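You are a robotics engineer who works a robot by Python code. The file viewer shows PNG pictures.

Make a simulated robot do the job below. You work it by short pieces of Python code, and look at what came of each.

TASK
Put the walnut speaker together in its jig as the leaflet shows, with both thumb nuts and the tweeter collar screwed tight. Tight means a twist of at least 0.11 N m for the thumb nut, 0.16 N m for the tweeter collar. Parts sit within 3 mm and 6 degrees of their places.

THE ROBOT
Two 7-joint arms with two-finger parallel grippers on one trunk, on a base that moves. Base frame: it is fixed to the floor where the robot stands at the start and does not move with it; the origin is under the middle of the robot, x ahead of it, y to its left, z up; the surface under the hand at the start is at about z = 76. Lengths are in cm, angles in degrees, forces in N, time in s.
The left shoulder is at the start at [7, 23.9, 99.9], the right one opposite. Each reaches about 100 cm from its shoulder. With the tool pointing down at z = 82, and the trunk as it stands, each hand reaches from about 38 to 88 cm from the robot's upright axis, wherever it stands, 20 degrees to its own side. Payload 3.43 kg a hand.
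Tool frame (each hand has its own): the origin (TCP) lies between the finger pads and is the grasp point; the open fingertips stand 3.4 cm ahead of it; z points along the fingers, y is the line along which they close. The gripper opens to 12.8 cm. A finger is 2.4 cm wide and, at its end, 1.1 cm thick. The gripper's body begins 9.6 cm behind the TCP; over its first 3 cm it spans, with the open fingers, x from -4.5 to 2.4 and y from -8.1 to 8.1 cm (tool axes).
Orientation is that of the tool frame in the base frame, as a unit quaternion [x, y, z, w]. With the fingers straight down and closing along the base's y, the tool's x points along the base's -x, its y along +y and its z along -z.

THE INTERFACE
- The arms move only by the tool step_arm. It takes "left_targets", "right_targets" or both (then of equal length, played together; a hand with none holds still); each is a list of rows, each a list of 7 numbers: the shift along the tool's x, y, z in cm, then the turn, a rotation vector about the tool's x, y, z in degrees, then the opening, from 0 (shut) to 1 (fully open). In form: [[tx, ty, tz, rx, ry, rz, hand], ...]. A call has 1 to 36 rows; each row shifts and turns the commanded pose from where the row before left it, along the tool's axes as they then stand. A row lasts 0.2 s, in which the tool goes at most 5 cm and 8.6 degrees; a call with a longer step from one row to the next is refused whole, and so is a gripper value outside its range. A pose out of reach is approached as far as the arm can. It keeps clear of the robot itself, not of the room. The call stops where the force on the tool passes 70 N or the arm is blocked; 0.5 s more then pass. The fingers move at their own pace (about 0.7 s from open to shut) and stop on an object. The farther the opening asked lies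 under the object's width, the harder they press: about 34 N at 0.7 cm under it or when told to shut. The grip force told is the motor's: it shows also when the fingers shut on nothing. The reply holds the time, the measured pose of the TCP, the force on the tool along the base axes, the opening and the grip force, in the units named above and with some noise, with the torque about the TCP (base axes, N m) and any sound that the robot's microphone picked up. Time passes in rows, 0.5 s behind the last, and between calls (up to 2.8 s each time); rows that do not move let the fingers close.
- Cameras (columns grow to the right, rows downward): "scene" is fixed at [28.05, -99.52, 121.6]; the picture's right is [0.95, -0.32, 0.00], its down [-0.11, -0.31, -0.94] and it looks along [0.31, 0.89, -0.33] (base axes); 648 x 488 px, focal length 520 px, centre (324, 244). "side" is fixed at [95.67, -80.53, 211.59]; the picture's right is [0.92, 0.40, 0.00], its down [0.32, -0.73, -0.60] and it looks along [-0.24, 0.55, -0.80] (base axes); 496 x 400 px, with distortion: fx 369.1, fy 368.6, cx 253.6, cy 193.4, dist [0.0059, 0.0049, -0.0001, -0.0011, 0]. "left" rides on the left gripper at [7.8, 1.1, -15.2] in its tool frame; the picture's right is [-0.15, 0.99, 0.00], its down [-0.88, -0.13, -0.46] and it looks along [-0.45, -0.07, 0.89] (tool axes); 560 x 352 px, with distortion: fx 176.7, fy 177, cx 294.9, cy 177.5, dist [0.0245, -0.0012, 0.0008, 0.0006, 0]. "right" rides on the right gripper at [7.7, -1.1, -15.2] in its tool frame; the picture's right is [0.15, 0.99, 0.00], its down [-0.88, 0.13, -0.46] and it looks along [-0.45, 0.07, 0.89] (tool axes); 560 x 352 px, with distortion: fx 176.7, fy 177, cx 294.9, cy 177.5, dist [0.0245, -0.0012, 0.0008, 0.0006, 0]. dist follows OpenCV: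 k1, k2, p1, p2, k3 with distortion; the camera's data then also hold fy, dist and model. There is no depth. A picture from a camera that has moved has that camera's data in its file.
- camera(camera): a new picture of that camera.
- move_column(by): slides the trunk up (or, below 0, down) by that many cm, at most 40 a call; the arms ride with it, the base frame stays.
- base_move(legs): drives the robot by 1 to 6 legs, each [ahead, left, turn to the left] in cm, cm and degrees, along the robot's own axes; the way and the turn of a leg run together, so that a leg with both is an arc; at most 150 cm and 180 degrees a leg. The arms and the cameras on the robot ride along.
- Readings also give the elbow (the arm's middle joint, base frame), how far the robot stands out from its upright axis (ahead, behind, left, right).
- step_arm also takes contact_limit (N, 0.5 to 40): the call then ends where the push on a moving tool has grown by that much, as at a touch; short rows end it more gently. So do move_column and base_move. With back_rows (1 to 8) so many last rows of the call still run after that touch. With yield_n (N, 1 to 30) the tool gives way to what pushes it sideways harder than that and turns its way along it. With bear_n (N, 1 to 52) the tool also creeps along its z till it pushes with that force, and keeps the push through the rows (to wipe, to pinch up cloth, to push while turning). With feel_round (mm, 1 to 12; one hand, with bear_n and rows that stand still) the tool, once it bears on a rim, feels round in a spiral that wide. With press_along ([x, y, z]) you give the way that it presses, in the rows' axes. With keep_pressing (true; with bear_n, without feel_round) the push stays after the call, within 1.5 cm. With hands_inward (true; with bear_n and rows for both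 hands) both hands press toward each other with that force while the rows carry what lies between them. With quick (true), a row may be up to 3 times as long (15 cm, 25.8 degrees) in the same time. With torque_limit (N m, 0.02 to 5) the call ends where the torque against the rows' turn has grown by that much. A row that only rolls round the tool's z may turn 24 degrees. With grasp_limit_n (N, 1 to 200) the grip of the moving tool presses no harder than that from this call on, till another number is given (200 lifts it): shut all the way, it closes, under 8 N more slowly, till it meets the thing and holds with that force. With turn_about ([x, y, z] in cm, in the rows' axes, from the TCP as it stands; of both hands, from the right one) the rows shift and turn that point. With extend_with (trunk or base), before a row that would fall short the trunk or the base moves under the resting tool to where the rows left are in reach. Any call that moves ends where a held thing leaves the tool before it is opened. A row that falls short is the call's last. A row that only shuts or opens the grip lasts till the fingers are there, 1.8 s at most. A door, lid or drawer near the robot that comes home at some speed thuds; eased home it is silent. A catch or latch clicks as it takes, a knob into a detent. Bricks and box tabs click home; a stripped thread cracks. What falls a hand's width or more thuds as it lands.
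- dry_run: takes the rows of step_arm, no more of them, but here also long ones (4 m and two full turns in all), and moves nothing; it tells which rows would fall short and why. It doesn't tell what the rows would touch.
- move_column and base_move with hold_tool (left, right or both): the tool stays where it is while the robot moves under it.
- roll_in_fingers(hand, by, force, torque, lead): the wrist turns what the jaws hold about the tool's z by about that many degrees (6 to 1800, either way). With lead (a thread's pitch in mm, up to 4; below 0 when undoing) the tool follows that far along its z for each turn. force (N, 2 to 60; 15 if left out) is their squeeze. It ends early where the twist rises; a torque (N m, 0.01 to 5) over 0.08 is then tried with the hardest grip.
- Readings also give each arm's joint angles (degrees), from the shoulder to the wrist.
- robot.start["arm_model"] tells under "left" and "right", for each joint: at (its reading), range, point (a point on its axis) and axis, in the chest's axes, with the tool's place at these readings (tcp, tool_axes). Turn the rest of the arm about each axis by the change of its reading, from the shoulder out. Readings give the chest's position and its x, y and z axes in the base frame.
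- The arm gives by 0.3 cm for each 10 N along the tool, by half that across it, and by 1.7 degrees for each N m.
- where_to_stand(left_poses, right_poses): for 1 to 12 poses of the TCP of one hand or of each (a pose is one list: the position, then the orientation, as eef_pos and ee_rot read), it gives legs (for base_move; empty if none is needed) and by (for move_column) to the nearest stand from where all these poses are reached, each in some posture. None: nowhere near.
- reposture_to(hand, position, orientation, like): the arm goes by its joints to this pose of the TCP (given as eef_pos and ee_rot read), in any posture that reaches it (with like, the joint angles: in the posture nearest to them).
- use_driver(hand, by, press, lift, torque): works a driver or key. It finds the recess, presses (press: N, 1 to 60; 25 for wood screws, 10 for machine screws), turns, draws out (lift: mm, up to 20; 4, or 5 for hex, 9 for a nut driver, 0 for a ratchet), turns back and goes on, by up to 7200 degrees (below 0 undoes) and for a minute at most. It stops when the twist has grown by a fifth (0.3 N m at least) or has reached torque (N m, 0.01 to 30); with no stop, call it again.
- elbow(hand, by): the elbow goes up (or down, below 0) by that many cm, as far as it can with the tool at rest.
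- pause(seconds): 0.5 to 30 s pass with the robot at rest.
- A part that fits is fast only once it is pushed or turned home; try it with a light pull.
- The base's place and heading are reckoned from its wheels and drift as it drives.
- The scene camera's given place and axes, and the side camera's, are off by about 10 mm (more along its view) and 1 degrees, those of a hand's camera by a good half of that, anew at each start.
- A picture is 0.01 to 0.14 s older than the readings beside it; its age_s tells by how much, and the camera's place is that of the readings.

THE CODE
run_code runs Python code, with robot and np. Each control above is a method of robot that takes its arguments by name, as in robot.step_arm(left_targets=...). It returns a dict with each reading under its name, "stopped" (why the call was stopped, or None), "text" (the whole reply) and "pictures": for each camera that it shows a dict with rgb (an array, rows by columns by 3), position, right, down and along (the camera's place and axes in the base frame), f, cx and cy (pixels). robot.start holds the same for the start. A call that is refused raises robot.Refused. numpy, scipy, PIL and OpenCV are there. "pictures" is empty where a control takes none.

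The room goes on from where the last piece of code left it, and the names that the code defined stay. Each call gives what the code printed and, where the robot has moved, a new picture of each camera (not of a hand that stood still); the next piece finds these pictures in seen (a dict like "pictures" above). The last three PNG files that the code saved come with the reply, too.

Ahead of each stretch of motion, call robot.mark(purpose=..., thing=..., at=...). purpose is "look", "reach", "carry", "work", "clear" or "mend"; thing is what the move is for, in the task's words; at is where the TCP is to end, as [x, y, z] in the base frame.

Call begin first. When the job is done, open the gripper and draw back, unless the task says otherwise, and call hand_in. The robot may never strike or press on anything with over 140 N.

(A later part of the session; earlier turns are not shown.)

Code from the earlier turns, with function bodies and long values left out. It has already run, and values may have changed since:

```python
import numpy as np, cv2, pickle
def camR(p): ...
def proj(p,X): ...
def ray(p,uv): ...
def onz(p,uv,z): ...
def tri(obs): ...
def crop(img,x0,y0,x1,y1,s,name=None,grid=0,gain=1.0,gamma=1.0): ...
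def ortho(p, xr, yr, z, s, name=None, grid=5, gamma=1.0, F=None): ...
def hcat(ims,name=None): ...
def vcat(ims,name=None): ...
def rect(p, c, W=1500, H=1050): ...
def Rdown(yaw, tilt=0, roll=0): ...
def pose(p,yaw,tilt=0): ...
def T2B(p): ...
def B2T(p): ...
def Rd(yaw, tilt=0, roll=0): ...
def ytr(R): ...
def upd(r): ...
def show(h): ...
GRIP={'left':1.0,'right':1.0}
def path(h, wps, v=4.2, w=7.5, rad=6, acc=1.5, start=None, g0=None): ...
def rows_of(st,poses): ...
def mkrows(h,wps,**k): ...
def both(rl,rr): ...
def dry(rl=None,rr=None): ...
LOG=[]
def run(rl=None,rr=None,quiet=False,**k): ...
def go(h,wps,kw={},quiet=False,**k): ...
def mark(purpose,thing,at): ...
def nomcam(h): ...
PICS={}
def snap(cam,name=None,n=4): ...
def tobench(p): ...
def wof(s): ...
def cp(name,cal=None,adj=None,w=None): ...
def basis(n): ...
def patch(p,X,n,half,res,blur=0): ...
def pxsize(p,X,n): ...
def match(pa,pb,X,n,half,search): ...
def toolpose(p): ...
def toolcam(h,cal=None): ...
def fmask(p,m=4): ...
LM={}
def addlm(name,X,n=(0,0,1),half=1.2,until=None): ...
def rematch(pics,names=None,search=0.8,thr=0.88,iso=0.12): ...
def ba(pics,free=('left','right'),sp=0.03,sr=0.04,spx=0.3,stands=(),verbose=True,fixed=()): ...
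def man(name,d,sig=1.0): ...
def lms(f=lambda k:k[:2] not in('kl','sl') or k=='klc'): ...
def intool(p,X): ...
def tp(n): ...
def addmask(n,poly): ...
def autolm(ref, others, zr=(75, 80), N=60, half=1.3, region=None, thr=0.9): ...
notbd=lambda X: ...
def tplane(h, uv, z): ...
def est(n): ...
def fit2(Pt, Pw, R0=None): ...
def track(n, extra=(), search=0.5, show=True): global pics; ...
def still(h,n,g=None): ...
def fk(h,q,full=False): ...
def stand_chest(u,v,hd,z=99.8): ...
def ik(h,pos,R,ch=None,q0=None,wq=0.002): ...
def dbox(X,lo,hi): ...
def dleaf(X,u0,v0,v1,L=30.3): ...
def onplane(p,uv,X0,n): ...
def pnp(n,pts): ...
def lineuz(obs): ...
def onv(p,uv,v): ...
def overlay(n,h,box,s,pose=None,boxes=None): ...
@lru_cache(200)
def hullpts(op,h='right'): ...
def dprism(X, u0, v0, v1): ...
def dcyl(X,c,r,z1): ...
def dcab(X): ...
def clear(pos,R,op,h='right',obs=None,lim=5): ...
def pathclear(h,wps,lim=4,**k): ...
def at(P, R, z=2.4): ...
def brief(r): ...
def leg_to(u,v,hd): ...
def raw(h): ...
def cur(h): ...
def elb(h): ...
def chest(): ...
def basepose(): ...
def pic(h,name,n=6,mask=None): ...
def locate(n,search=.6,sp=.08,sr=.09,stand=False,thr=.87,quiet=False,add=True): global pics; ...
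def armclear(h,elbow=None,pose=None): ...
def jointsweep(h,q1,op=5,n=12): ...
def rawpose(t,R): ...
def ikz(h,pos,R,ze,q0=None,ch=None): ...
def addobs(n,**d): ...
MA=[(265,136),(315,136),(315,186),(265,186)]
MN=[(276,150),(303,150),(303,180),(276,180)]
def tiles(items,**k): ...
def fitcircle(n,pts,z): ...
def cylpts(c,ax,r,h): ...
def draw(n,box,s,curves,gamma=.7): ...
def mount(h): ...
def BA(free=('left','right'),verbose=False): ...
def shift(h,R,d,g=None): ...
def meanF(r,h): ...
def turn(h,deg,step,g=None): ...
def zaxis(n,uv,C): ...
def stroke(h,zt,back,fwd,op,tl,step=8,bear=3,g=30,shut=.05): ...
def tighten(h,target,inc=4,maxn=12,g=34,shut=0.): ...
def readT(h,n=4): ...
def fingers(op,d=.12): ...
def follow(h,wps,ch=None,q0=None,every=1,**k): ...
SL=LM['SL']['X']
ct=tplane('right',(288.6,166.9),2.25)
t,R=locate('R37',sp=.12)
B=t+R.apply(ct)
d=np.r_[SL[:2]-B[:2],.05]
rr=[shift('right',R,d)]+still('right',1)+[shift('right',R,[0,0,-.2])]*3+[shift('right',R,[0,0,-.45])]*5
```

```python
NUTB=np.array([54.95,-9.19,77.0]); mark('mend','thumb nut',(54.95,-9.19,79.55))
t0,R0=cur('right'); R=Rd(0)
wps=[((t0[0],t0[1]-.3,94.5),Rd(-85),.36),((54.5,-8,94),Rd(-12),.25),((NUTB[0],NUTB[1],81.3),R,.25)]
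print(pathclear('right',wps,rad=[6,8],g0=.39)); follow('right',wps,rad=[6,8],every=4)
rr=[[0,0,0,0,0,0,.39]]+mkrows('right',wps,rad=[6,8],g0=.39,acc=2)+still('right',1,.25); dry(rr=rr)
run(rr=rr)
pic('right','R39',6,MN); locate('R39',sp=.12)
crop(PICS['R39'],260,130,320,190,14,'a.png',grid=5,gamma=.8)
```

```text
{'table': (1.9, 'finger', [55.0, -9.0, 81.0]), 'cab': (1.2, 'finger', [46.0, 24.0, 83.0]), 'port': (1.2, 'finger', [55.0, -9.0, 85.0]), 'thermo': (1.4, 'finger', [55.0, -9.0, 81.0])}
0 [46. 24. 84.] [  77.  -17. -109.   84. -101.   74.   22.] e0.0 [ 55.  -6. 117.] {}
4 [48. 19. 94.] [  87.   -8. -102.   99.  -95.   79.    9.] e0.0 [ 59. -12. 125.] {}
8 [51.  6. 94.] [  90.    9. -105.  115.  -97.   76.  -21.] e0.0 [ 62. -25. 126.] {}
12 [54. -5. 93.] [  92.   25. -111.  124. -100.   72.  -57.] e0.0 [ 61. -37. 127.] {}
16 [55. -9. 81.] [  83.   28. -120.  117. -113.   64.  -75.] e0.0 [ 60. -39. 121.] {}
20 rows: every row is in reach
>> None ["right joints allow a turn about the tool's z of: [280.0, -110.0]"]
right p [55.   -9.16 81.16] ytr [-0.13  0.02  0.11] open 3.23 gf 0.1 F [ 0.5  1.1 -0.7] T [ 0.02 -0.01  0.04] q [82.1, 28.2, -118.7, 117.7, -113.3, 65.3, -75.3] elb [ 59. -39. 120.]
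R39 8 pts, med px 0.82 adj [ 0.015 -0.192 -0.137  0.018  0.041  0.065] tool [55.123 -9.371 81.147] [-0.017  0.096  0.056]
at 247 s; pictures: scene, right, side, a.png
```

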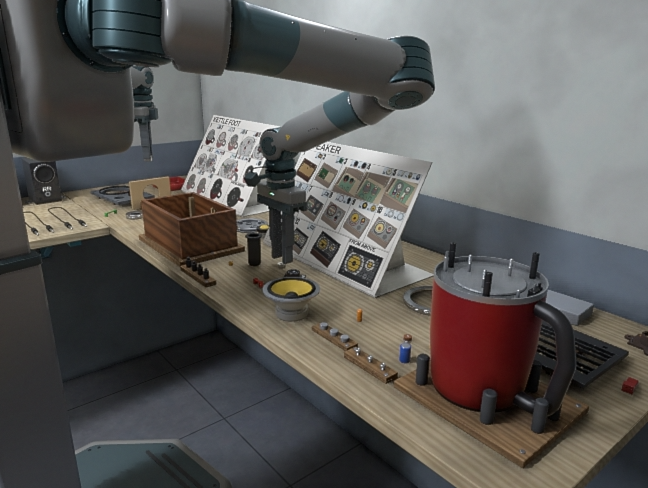

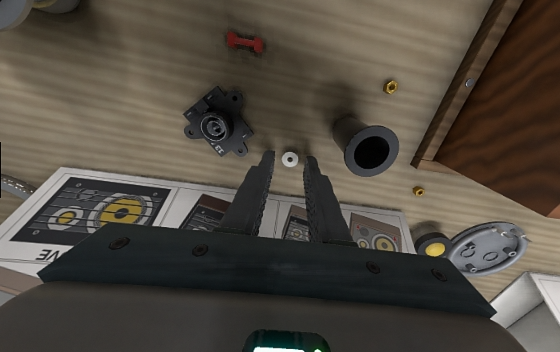

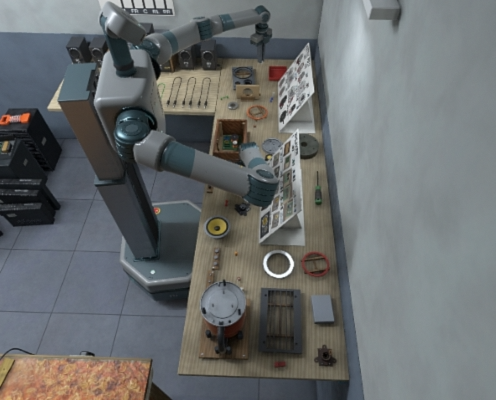

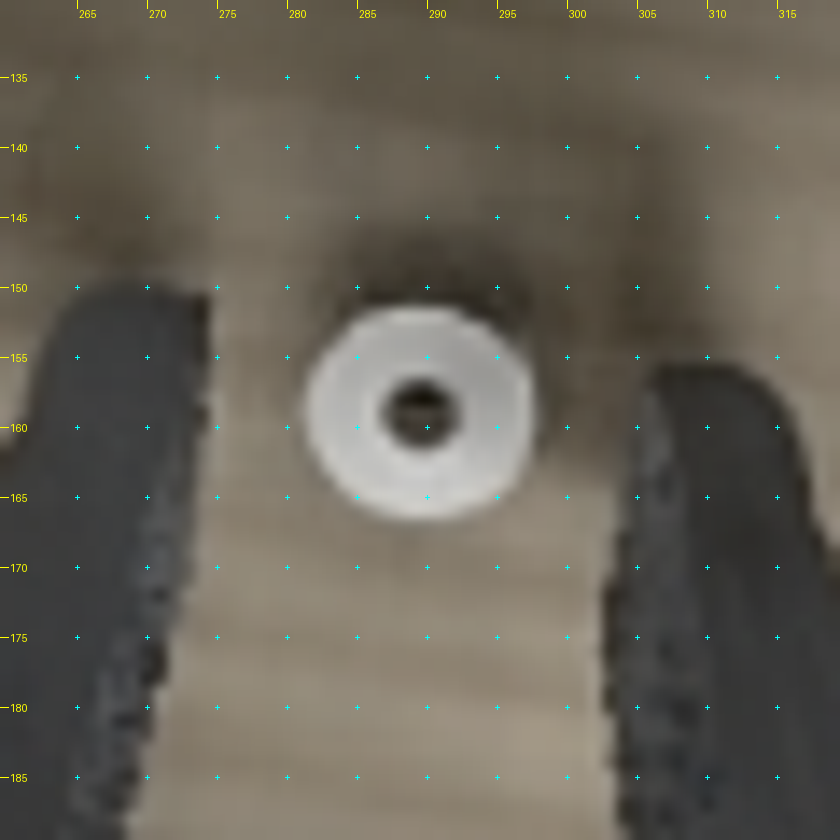

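```python
nt=tplane('right',(289.4,159.1),4.2); print(nt)
r=run(rr=[[float(nt[0]),float(nt[1]),.6,0,0,0,.23],[0,0,.6,0,0,0,.21],[0,0,.42,0,0,0,.2]],contact_limit=3)
r=run(rr=[[0,0,0,0,0,0,.05]]+still('right',1,.05),grasp_limit_n=30)
pic('right','R40',6,MN)
hcat([crop(PICS[n],265,140,315,190,12,grid=5,gamma=.8) for n in ('R40','R16','R17')],'a.png')
```

```text
[0.126 0.003 4.2  ]
>> None ["right joints allow a turn about the tool's z of: [280.0, -110.0]"]
right p [54.9  -9.22 79.68] ytr [-0.13 -0.27 -0.18] open 2.57 gf 0.0 F [-0.1  0.4  0.3] T [0.   0.01 0.02] q [80.5, 27.8, -119.2, 116.3, -114.4, 64.7, -75.5] elb [ 59. -39. 119.]
>> None ["right joints allow a turn about the tool's z of: [280.0, -110.0]"]
right p [54.87 -9.23 79.69] ytr [-0.13  0.02  0.11] open 1.75 gf 27.9 F [0.4 0.5 0.9] T [-0.   -0.01 -0.02] q [80.4, 28.0, -119.2, 116.5, -114.9, 64.6, -75.3] elb [ 59. -39. 119.]
at 249 s; pictures: scene, right, side, a.png
```

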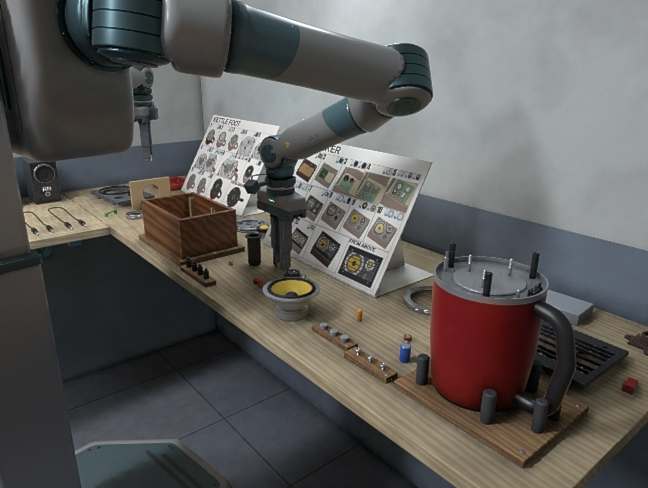

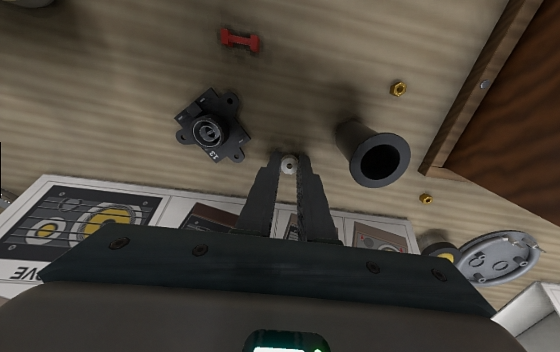

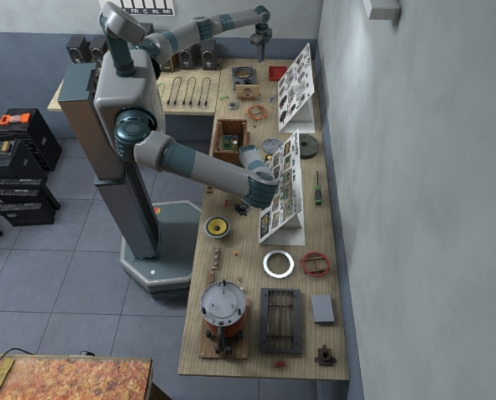

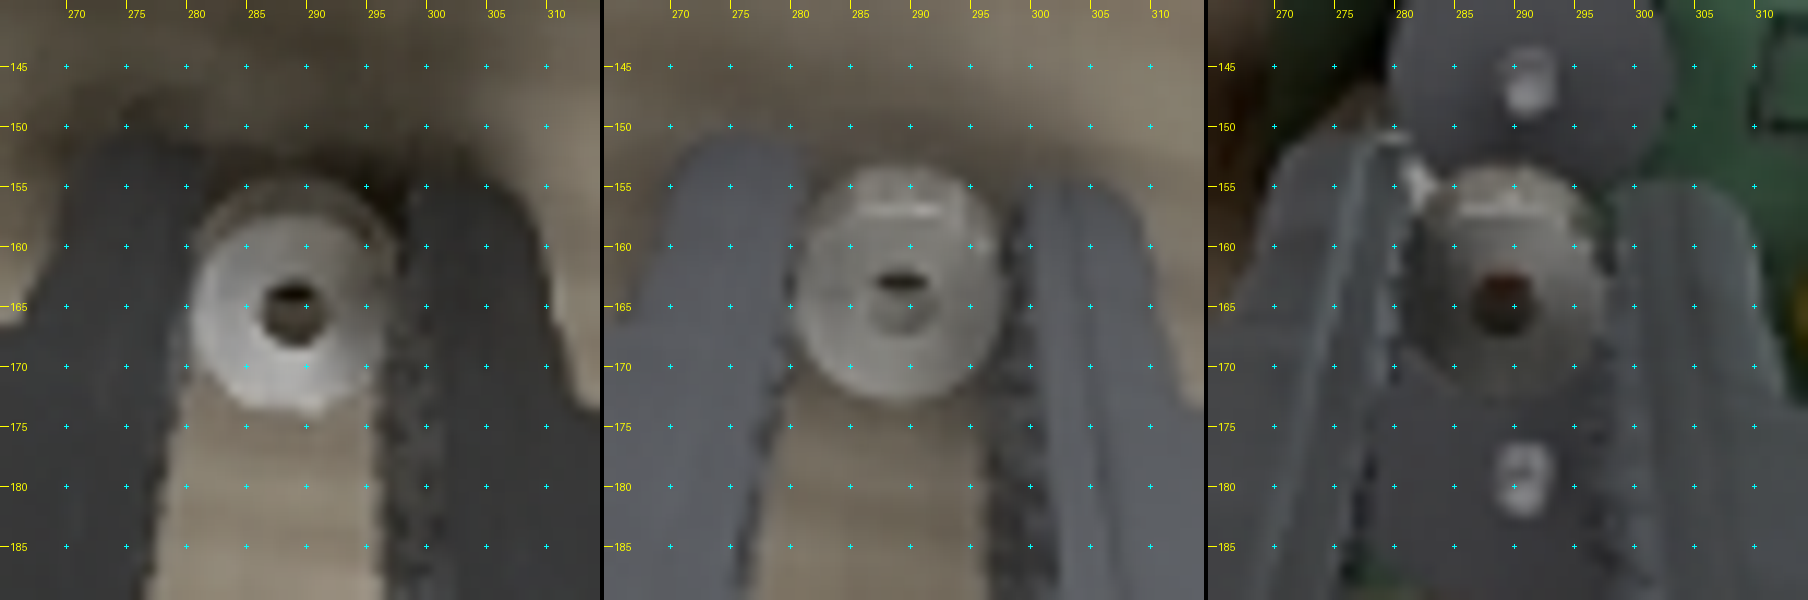

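```python
nt=tplane('right',(289,165.8),2.68); print(nt)
mark('carry','thumb nut',(SL[0],SL[1],83.6))
t0,R0=cur('right'); R=Rd(90)
wps=[((t0[0],t0[1],94),Rd(5),None),((SL[0]+.3,SL[1]-1.5,94),Rd(85),None),((SL[0],SL[1],84.8),R,None)]
print(pathclear('right',wps,rad=[8,6])); follow('right',wps,rad=[8,6],every=4)
rr=mkrows('right',wps,rad=[8,6],acc=2)+still('right',1); dry(rr=rr)
run(rr=rr)
pic('right','R41',6,MN); c=cp('R41')
tiles([('R41',proj(c,LM[k]['X'])) for k in ['SL','SR','pFR','pNR','ringB','ringY','boxFL','boxFLi','boxNL','boxNLi','boxFR','boxFRi']],s=11,r=12,per=6,name='a.png')
crop(PICS['R41'],255,125,325,195,12,'b.png',grid=5,gamma=.7)
```

```text
[-0.054  0.02   2.68 ]
{'table': (1.0, 'finger', [55.0, -9.0, 80.0]), 'leafS': (3.9, 'finger', [55.0, -9.0, 80.0]), 'strutS': (3.8, 'finger', [55.0, -9.0, 80.0]), 'port': (2.5, 'finger', [55.0, -9.0, 80.0]), 'thermo': (2.6, 'finger', [55.0, -9.0, 80.0]), 'cab': (2.8, 'finger', [46.0, 24.0, 85.0])}
0 [55. -9. 81.] [  82.   28. -119.  117. -113.   65.  -76.] e0.0 [ 59. -39. 120.] {}
4 [54. -5. 93.] [  94.   25. -112.  124.  -99.   71.  -84.] e0.0 [ 61. -37. 128.] {}
8 [51.  5. 94.] [  94.    9. -110.  116.  -95.   71. -106.] e0.0 [ 62. -25. 129.] {}
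12 [48. 17. 94.] [  92.   -6. -107.  102.  -92.   73. -133.] e0.0 [ 60. -13. 128.] {}
16 [46. 24. 86.] [  84.  -17. -112.   86.  -95.   70. -156.] e0.0 [ 56.  -6. 122.] {}
17 [46. 24. 85.] [  83.  -18. -113.   84.  -95.   69. -157.] e0.0 [ 56.  -6. 121.] {}
19 rows: every row is in reach
>> None ["right joints allow a turn about the tool's z of: [340.0, -10.0]"]
right p [46.11 24.64 84.71] ytr [89.8   0.13  0.22] open 1.75 gf 27.6 F [ 0.2  1.  -0.2] T [-0.   -0.01  0.  ] q [81.9, -17.8, -113.2, 84.7, -96.5, 68.6, -156.4] elb [ 55.  -6. 121.]
at 253 s; pictures: scene, right, side, a.png, b.png
```

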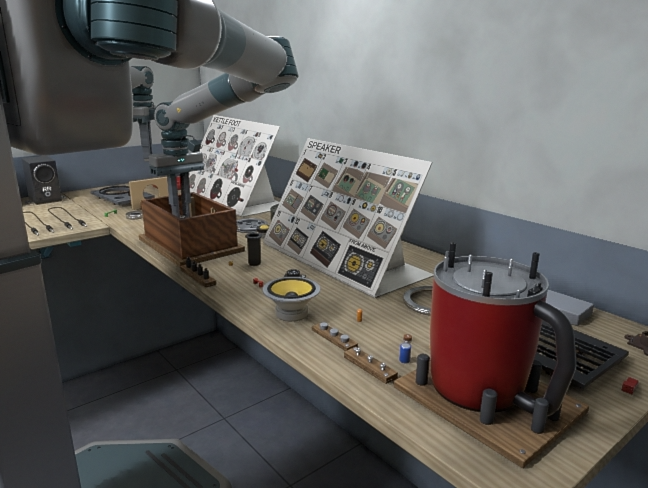

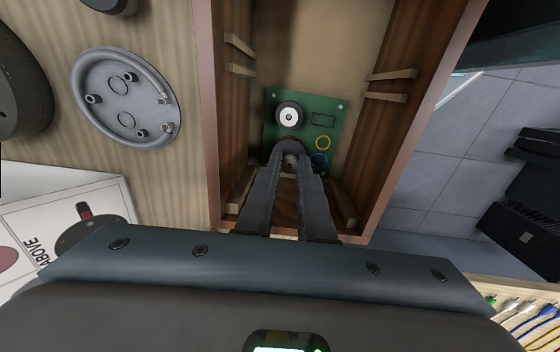

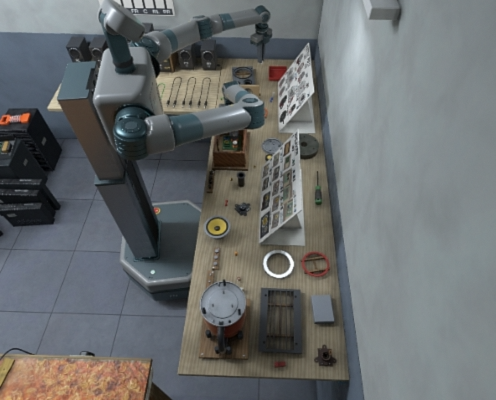

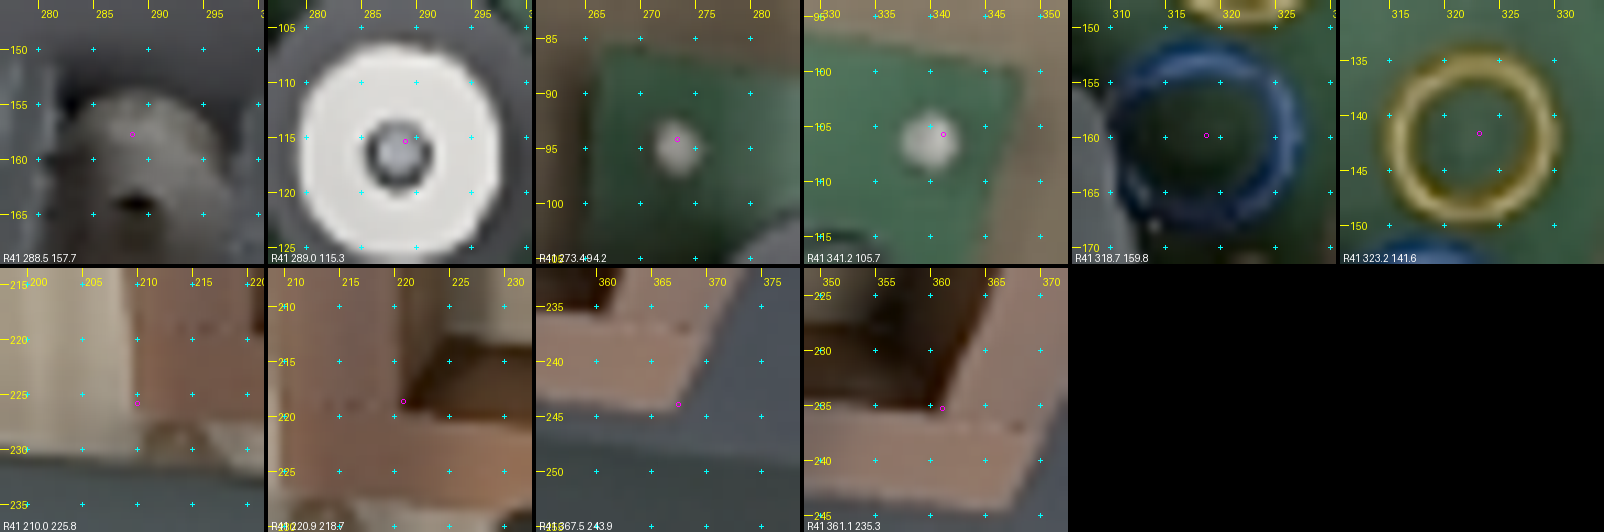

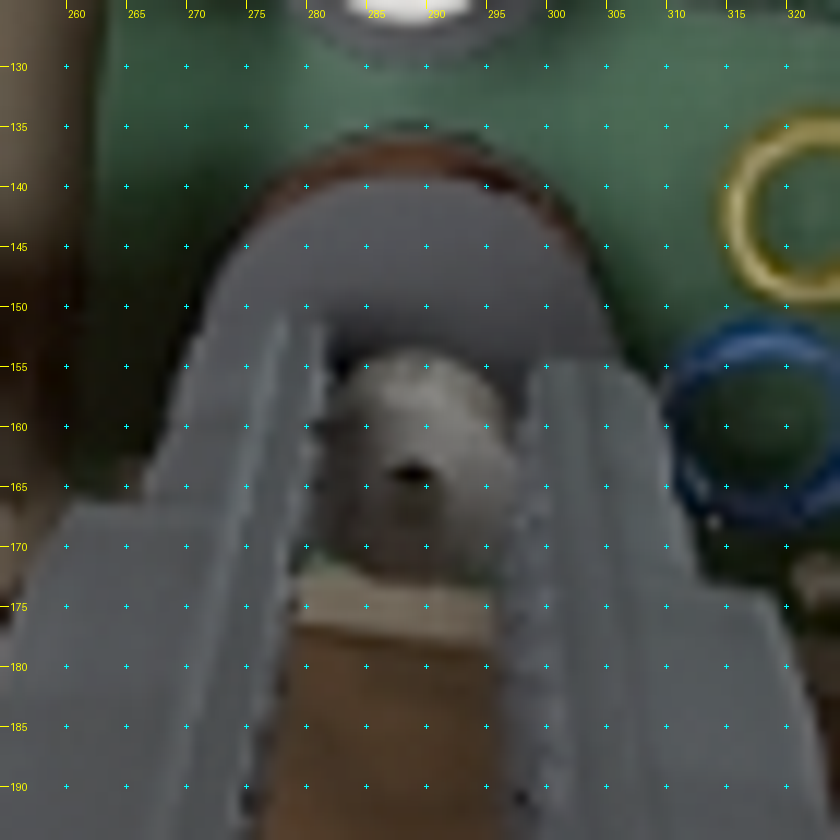

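```python
addobs('R41',SR=(288.4,116.2),pFR=(273.2,95.1),pNR=(340.2,106.4),ringB=(318.0,160.2),ringY=(322.5,142.1),boxFLi=(220.8,219.5),boxNL=(366.9,244.7),boxNLi=(360.7,235.9))
t,R=locate('R41',sp=.12)
nt=tplane('right',(288.8,165.8),2.68); nb=nt.copy(); nb[2]=3.72; B=t+R.apply(nb); print(nt,'nut bottom',B,'stud',SL)
d=np.r_[SL[:2]-B[:2],-.1]; print(d)
rr=[shift('right',R,d)]+still('right',2)
r=run(rr=rr)
pic('right','R42',6,MN); c=cp('R42')
tiles([('R42',proj(c,LM[k]['X'])) for k in ['SR','pFR','pNR','ringB','ringY','boxFLi','boxNL','boxNLi']],s=11,r=12,per=4,name='a.png')
```

```text
R41 10 pts, med px 0.28 adj [-0.037 -0.083  0.01  -0.02   0.004 -0.028] tool [46.197 24.543 84.771] [89.981  0.143  0.087] 
[-0.057 -0.002  2.68 ] nut bottom [46.192 24.609 81.052] stud [46.339 24.411 80.439]
[ 0.147 -0.198 -0.1  ]
>> None ["right joints allow a turn about the tool's z of: [350.0, -10.0]"]
right p [46.3  24.28 84.68] ytr [89.96  0.13  0.22] open 1.75 gf 28.5 F [-0.1  0.3  0.2] T [-0.    0.02  0.03] q [81.9, -17.5, -113.3, 85.0, -96.6, 68.5, -156.5] elb [ 55.  -6. 121.]
at 254 s; pictures: scene, side, a.png
```

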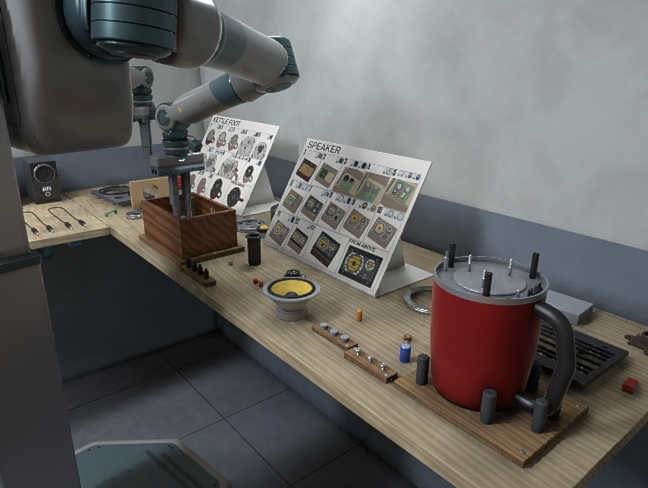

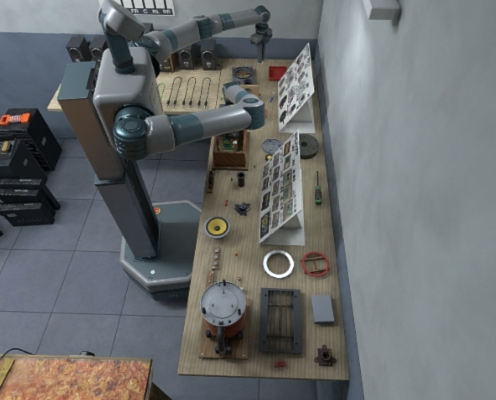

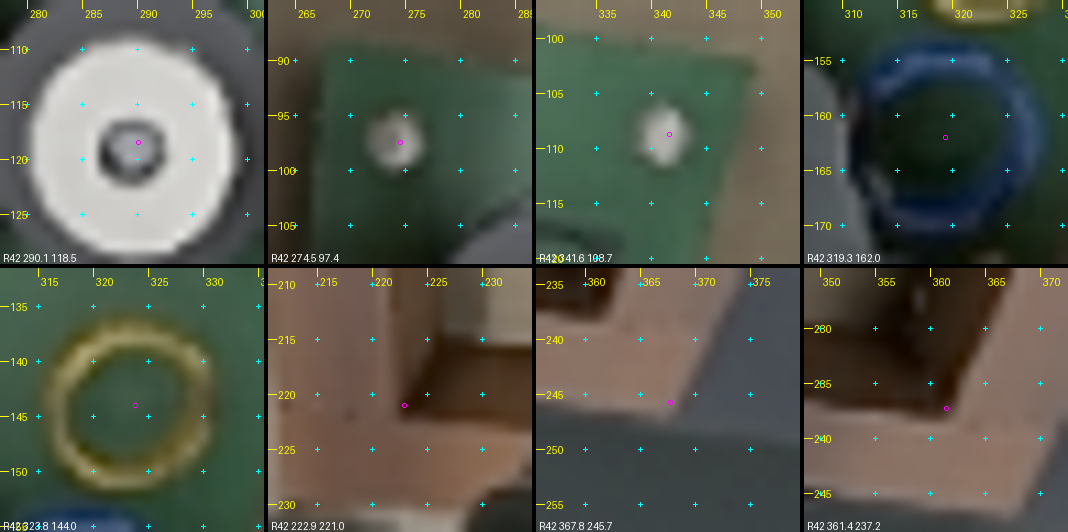

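```python
addobs('R42',SR=(289.6,118.8),pFR=(274.2,97.4),pNR=(341.1,108.8),ringB=(318.9,162.2),ringY=(323.3,144.1),boxFLi=(222.3,222.0),boxNL=(367.9,247.0),boxNLi=(361.4,238.3))
t,R=locate('R42',sp=.12); B=t+R.apply(nb); d=np.r_[SL[:2]-B[:2],-.2]; print('nut bottom',B,d)
if np.linalg.norm(d[:2])<.06: d[:2]=0
r=run(rr=[shift('right',R,d)]+still('right',5),bear_n=4)
pic('right','R43',6,MN); locate('R43',sp=.12)
crop(PICS['R43'],255,125,325,195,12,'b.png',grid=5,gamma=.7)
```

```text
R42 10 pts, med px 0.29 adj [-0.046 -0.015 -0.093 -0.004 -0.009 -0.022] tool [46.341 24.321 84.73 ] [89.985  0.091  0.068] 
nut bottom [46.338 24.384 81.01 ] [ 0.001  0.026 -0.2  ]
>> None ["right joints allow a turn about the tool's z of: [350.0, -10.0]"]
right p [46.32 24.26 83.86] ytr [89.8   0.25  0.03] open 1.75 gf 28.0 F [-0.1  1.3  4.4] T [ 0.12  0.01 -0.03] q [81.1, -17.6, -113.9, 84.4, -97.2, 68.0, -156.6] elb [ 55.  -6. 121.]
R43 few matches 2
R43 2 pts, med px -1.00 adj None tool [46.421 24.381 83.894] [90.019  0.323 -0.021]
at 255 s; pictures: scene, right, side, b.png
```

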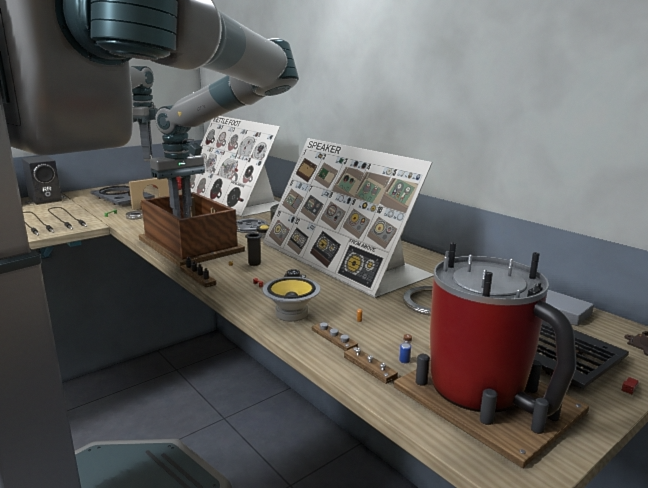

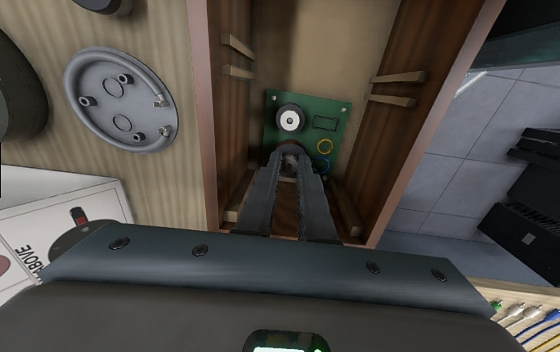

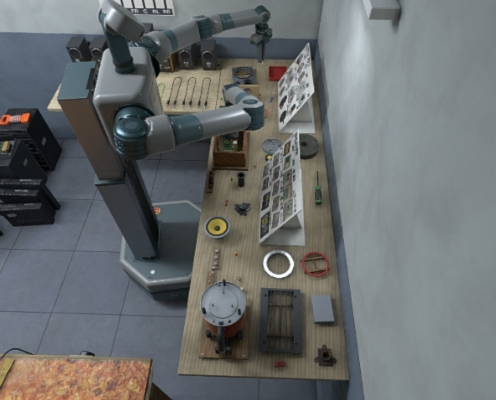

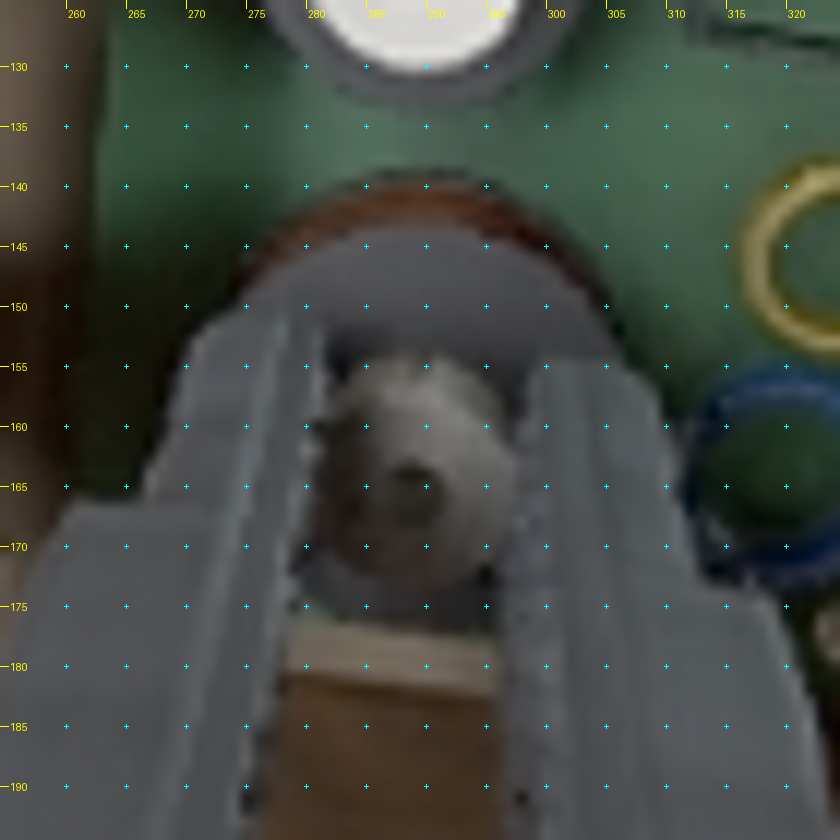

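```python
mark('work','thumb nut',(SL[0],SL[1],83.6))
r=run(rr=turn('right',315,14),bear_n=4,torque_limit=.09,turn_about=[float(nt[0]),0,0])
z0=cur('right')[0][2]
r=run(rr=[[0,0,-.15,0,0,0,GRIP['right']]]*2+still('right',3)); print('mean F',meanF(r,'right'),'dz',cur('right')[0][2]-z0)
```

```text
>> None ["right joints allow a turn about the tool's z of: [30.0, -330.0]"]
right p [46.42 24.42 83.49] ytr [134.88   0.14  -0.09] open 1.65 gf 25.9 F [-0.7  2.3  4.7] T [0.14 0.06 0.02] q [59.8, -13.1, -90.9, 84.0, -120.2, 92.5, 149.8] elb [ 52. -10. 107.]
>> None ["right joints allow a turn about the tool's z of: [30.0, -330.0]"]
right p [46.43 24.41 83.49] ytr [134.88   0.2    0.16] open 1.65 gf 25.8 F [-0.2  3.9 -4.2] T [ 0.21 -0.02 -0.02] q [59.8, -13.1, -90.7, 84.0, -119.9, 92.6, 149.7] elb [ 52. -10. 107.]
mean F [-0.68  3.93 -4.81] dz 0.0
at 262 s; pictures: scene, right, side
```

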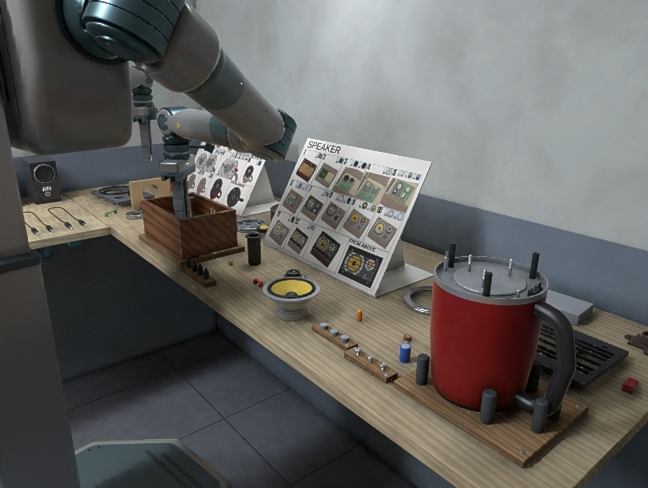

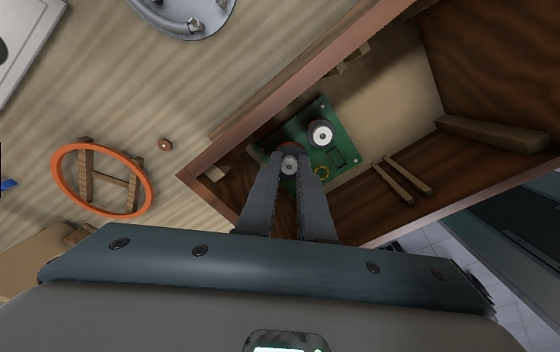

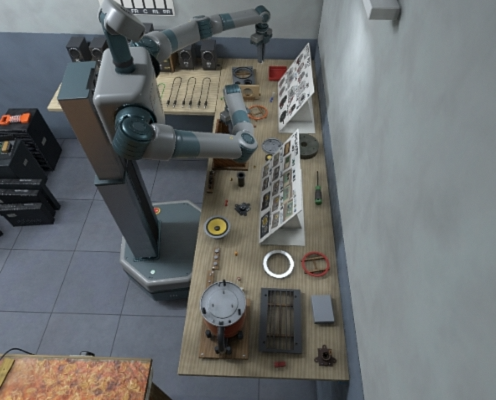

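```python
r=stroke('right',83.55,305,305,.2,.09,step=12)
if not r['stopped']:
    r=stroke('right',83.55,305,305,.2,.09,step=9)
```

```text
z after winding back [46.44 24.31 83.78]
right p [46.33 24.34 83.63] ytr [80.21  0.2   0.31] open 1.76 gf 28.0 F [-1.6  0.2  3.1] T [0.01 0.02 0.  ] q [80.8, -17.6, -113.9, 83.9, -97.2, 68.0, -147.3] elb [ 55.  -6. 120.]
>> None ["right joints allow a turn about the tool's z of: [30.0, -330.0]"]
right p [46.44 24.44 83.45] ytr [135.01   0.14  -0.09] open 1.71 gf 26.4 F [-1.5  3.   2.5] T [ 0.08 -0.13  0.01] q [60.3, -13.1, -91.4, 84.0, -119.6, 91.9, 149.9] elb [ 52.  -9. 108.]
turned 297.20000000000005
z after winding back [46.45 24.28 83.42]
right p [46.43 24.26 83.53] ytr [80.37 -0.38  0.28] open 1.74 gf 27.7 F [-1.1 -0.9 -0.9] T [-0.1  -0.09  0.05] q [80.9, -18.0, -114.3, 83.5, -96.5, 67.9, -147.8] elb [ 55.  -6. 120.]
>> None ["right joints allow a turn about the tool's z of: [30.0, -320.0]"]
right p [46.45 24.39 83.43] ytr [135.01   0.11   0.02] open 1.71 gf 25.2 F [0.2 1.4 1.8] T [-0.02  0.08  0.03] q [61.1, -13.3, -92.4, 83.5, -118.5, 91.1, 150.1] elb [ 53.  -9. 108.]
turned 297.9
at 286 s; pictures: scene, side
```

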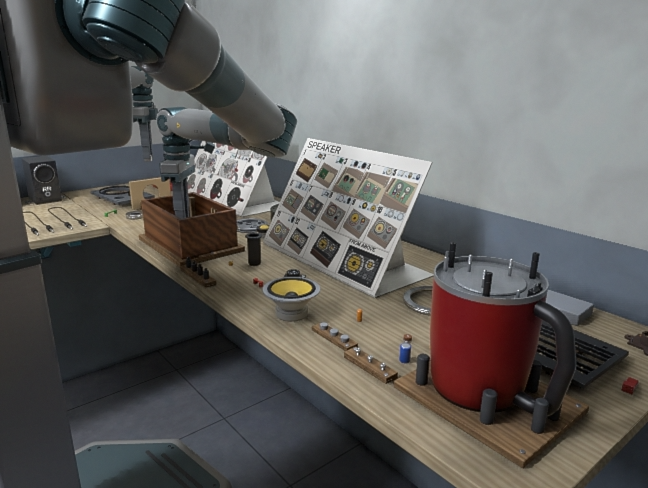

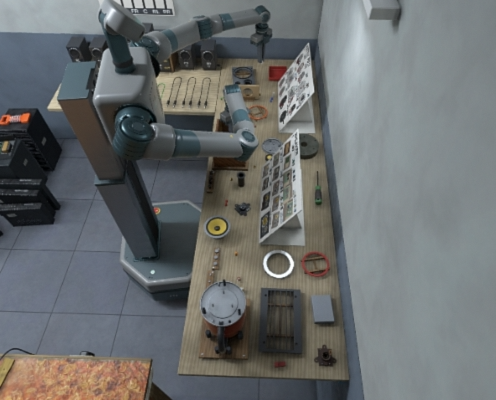

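```python
r=stroke('right',83.55,305,250,.2,.09,step=7)
print(r['stopped']); 
```

```text
z after winding back [46.43 24.22 83.28]
right p [46.56 24.31 83.36] ytr [80.12 -0.45  0.37] open 1.75 gf 27.1 F [-2.   1.2 -4.7] T [-0.02 -0.05  0.01] q [81.0, -18.0, -114.6, 83.3, -96.3, 67.5, -147.7] elb [ 55.  -6. 120.]
>> stopped in row 26 (right hand): the torque grew by the amount asked; the commanded pose is now the measured one ["right joints allow a turn about the tool's z of: [160.0, -200.0]", 'heard: pop', 'stopped in row 26 (right hand): the torque grew by the amount asked; the commanded pose is now the measured one']
right p [46.58 24.46 83.22] ytr [-95.64  -0.27  -0.21] open 1.74 gf 27.2 F [-1.4  0.6  0.3] T [ 0.03 -0.   -0.02] q [72.8, -15.1, -105.5, 83.5, -105.9, 77.2, 26.4] elb [ 55.  -8. 115.]
turned 174.1
stopped in row 26 (right hand): the torque grew by the amount asked; the commanded pose is now the measured one
at 298 s; pictures: scene, right, side
```

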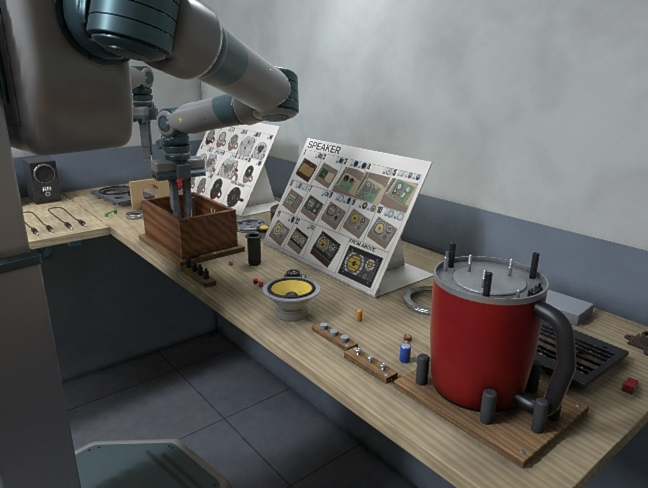

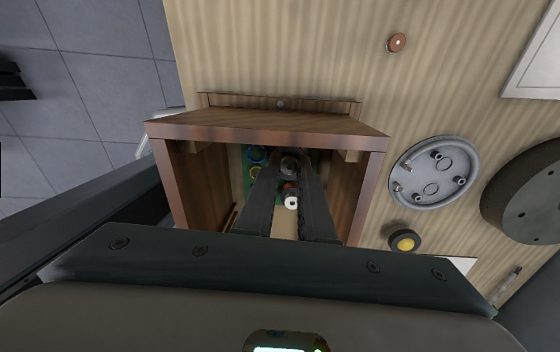

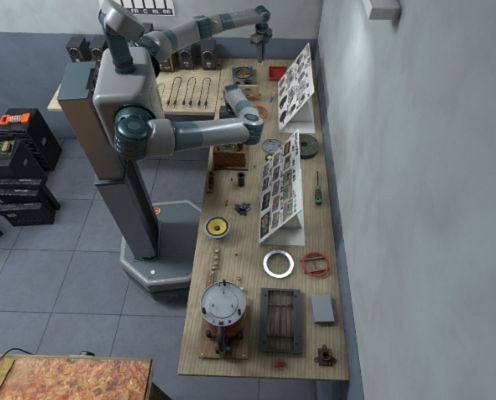

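```python
for i,l in enumerate(LOG):
    if 'heard' in l: print(i,[x for x in l.split('\n') if x.startswith(('heard','clock','stopped','right_torque','right_force'))])
print(LOG[-1])
pic('right','R44',10,MN); locate('R44',sp=.12)
snap('side','SI5',10); snap('scene','SC5',10)
hcat([crop(PICS[n],215,125,345,230,7,grid=10,gamma=.6) for n in ('R44','R38')],'a.png')
```

```text
8 ['clock: 19.6', 'right_force: [-0.1, 0.3, -0.6]', 'right_torque: [0.04, -0.01, -0.01]', 'heard: snap']
23 ['clock: 69.0', 'right_force: [0.4, 0.1, -1.2]', 'right_torque: [0.0, -0.02, 0.0]', 'heard: pop']
31 ['clock: 91.7', 'right_force: [0.9, 0.0, 0.8]', 'right_torque: [-0.03, -0.02, -0.02]', 'heard: snap', "stopped in row 12 (right hand): the force on the tool changed by as much as was asked; the commanded pose now lies on the row's line, as far along as the tool got"]
99 ['clock: 297.8', 'right_force: [-1.5, 0.0, 0.3]', 'right_torque: [0.03, 0.01, -0.02]', 'heard: pop', 'stopped in row 26 (right hand): the torque grew by the amount asked; the commanded pose is now the measured one']
clock: 297.8
left_eef_pos: [26.74, 92.19, 92.26]
left_ee_rot: [0.162, 0.987, 0.0, -0.002]
left_force: [0.8, -0.8, -0.1]
left_torque: [0.01, -0.02, 0.01]
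left_opening: 0.91
left_grasp_force: 29.5
left_joint angles: [62.2, 58.2, -53.1, 45.2, 70.7, -88.7, -65.9]
left_elbow: [5.87, 64.94, 118.25]
right_eef_pos: [34.33, 39.8, 83.22]
right_ee_rot: [0.601, 0.8, 0.0, -0.003]
right_force: [-1.5, 0.0, 0.3]
right_torque: [0.03, 0.01, -0.02]
right_opening: 1.74
right_grasp_force: 27.2
right_joint angles: [72.8, -15.1, -105.5, 83.5, -105.9, 77.2, 26.4]
right_elbow: [53.76, 13.02, 115.33]
right joints allow a turn about the tool's z of: [160.0, -200.0]
trunk travel left (down, up): [-76.0, 18.0]
robot x, y, heading: [9.62, -1.5, 30.1]
stands out: [67.9, 29.9, 81.3, 30.9]
chest position: [9.85, -0.72, 127.88]
chest axes: [[0.8669, 0.4984, -0.0038], [-0.4984, 0.8669, -0.0031], [0.0018, 0.0046, 1.0]]
heard: pop
stopped in row 26 (right hand): the torque grew by the amount asked; the commanded pose is now the measured one
R44 7 pts, med px 0.12 adj [-0.124  0.068  0.003  0.019  0.033 -0.061] tool [46.491 24.398 83.304] [-95.727  -0.198  -0.106]
at 298 s; pictures: a.png
```

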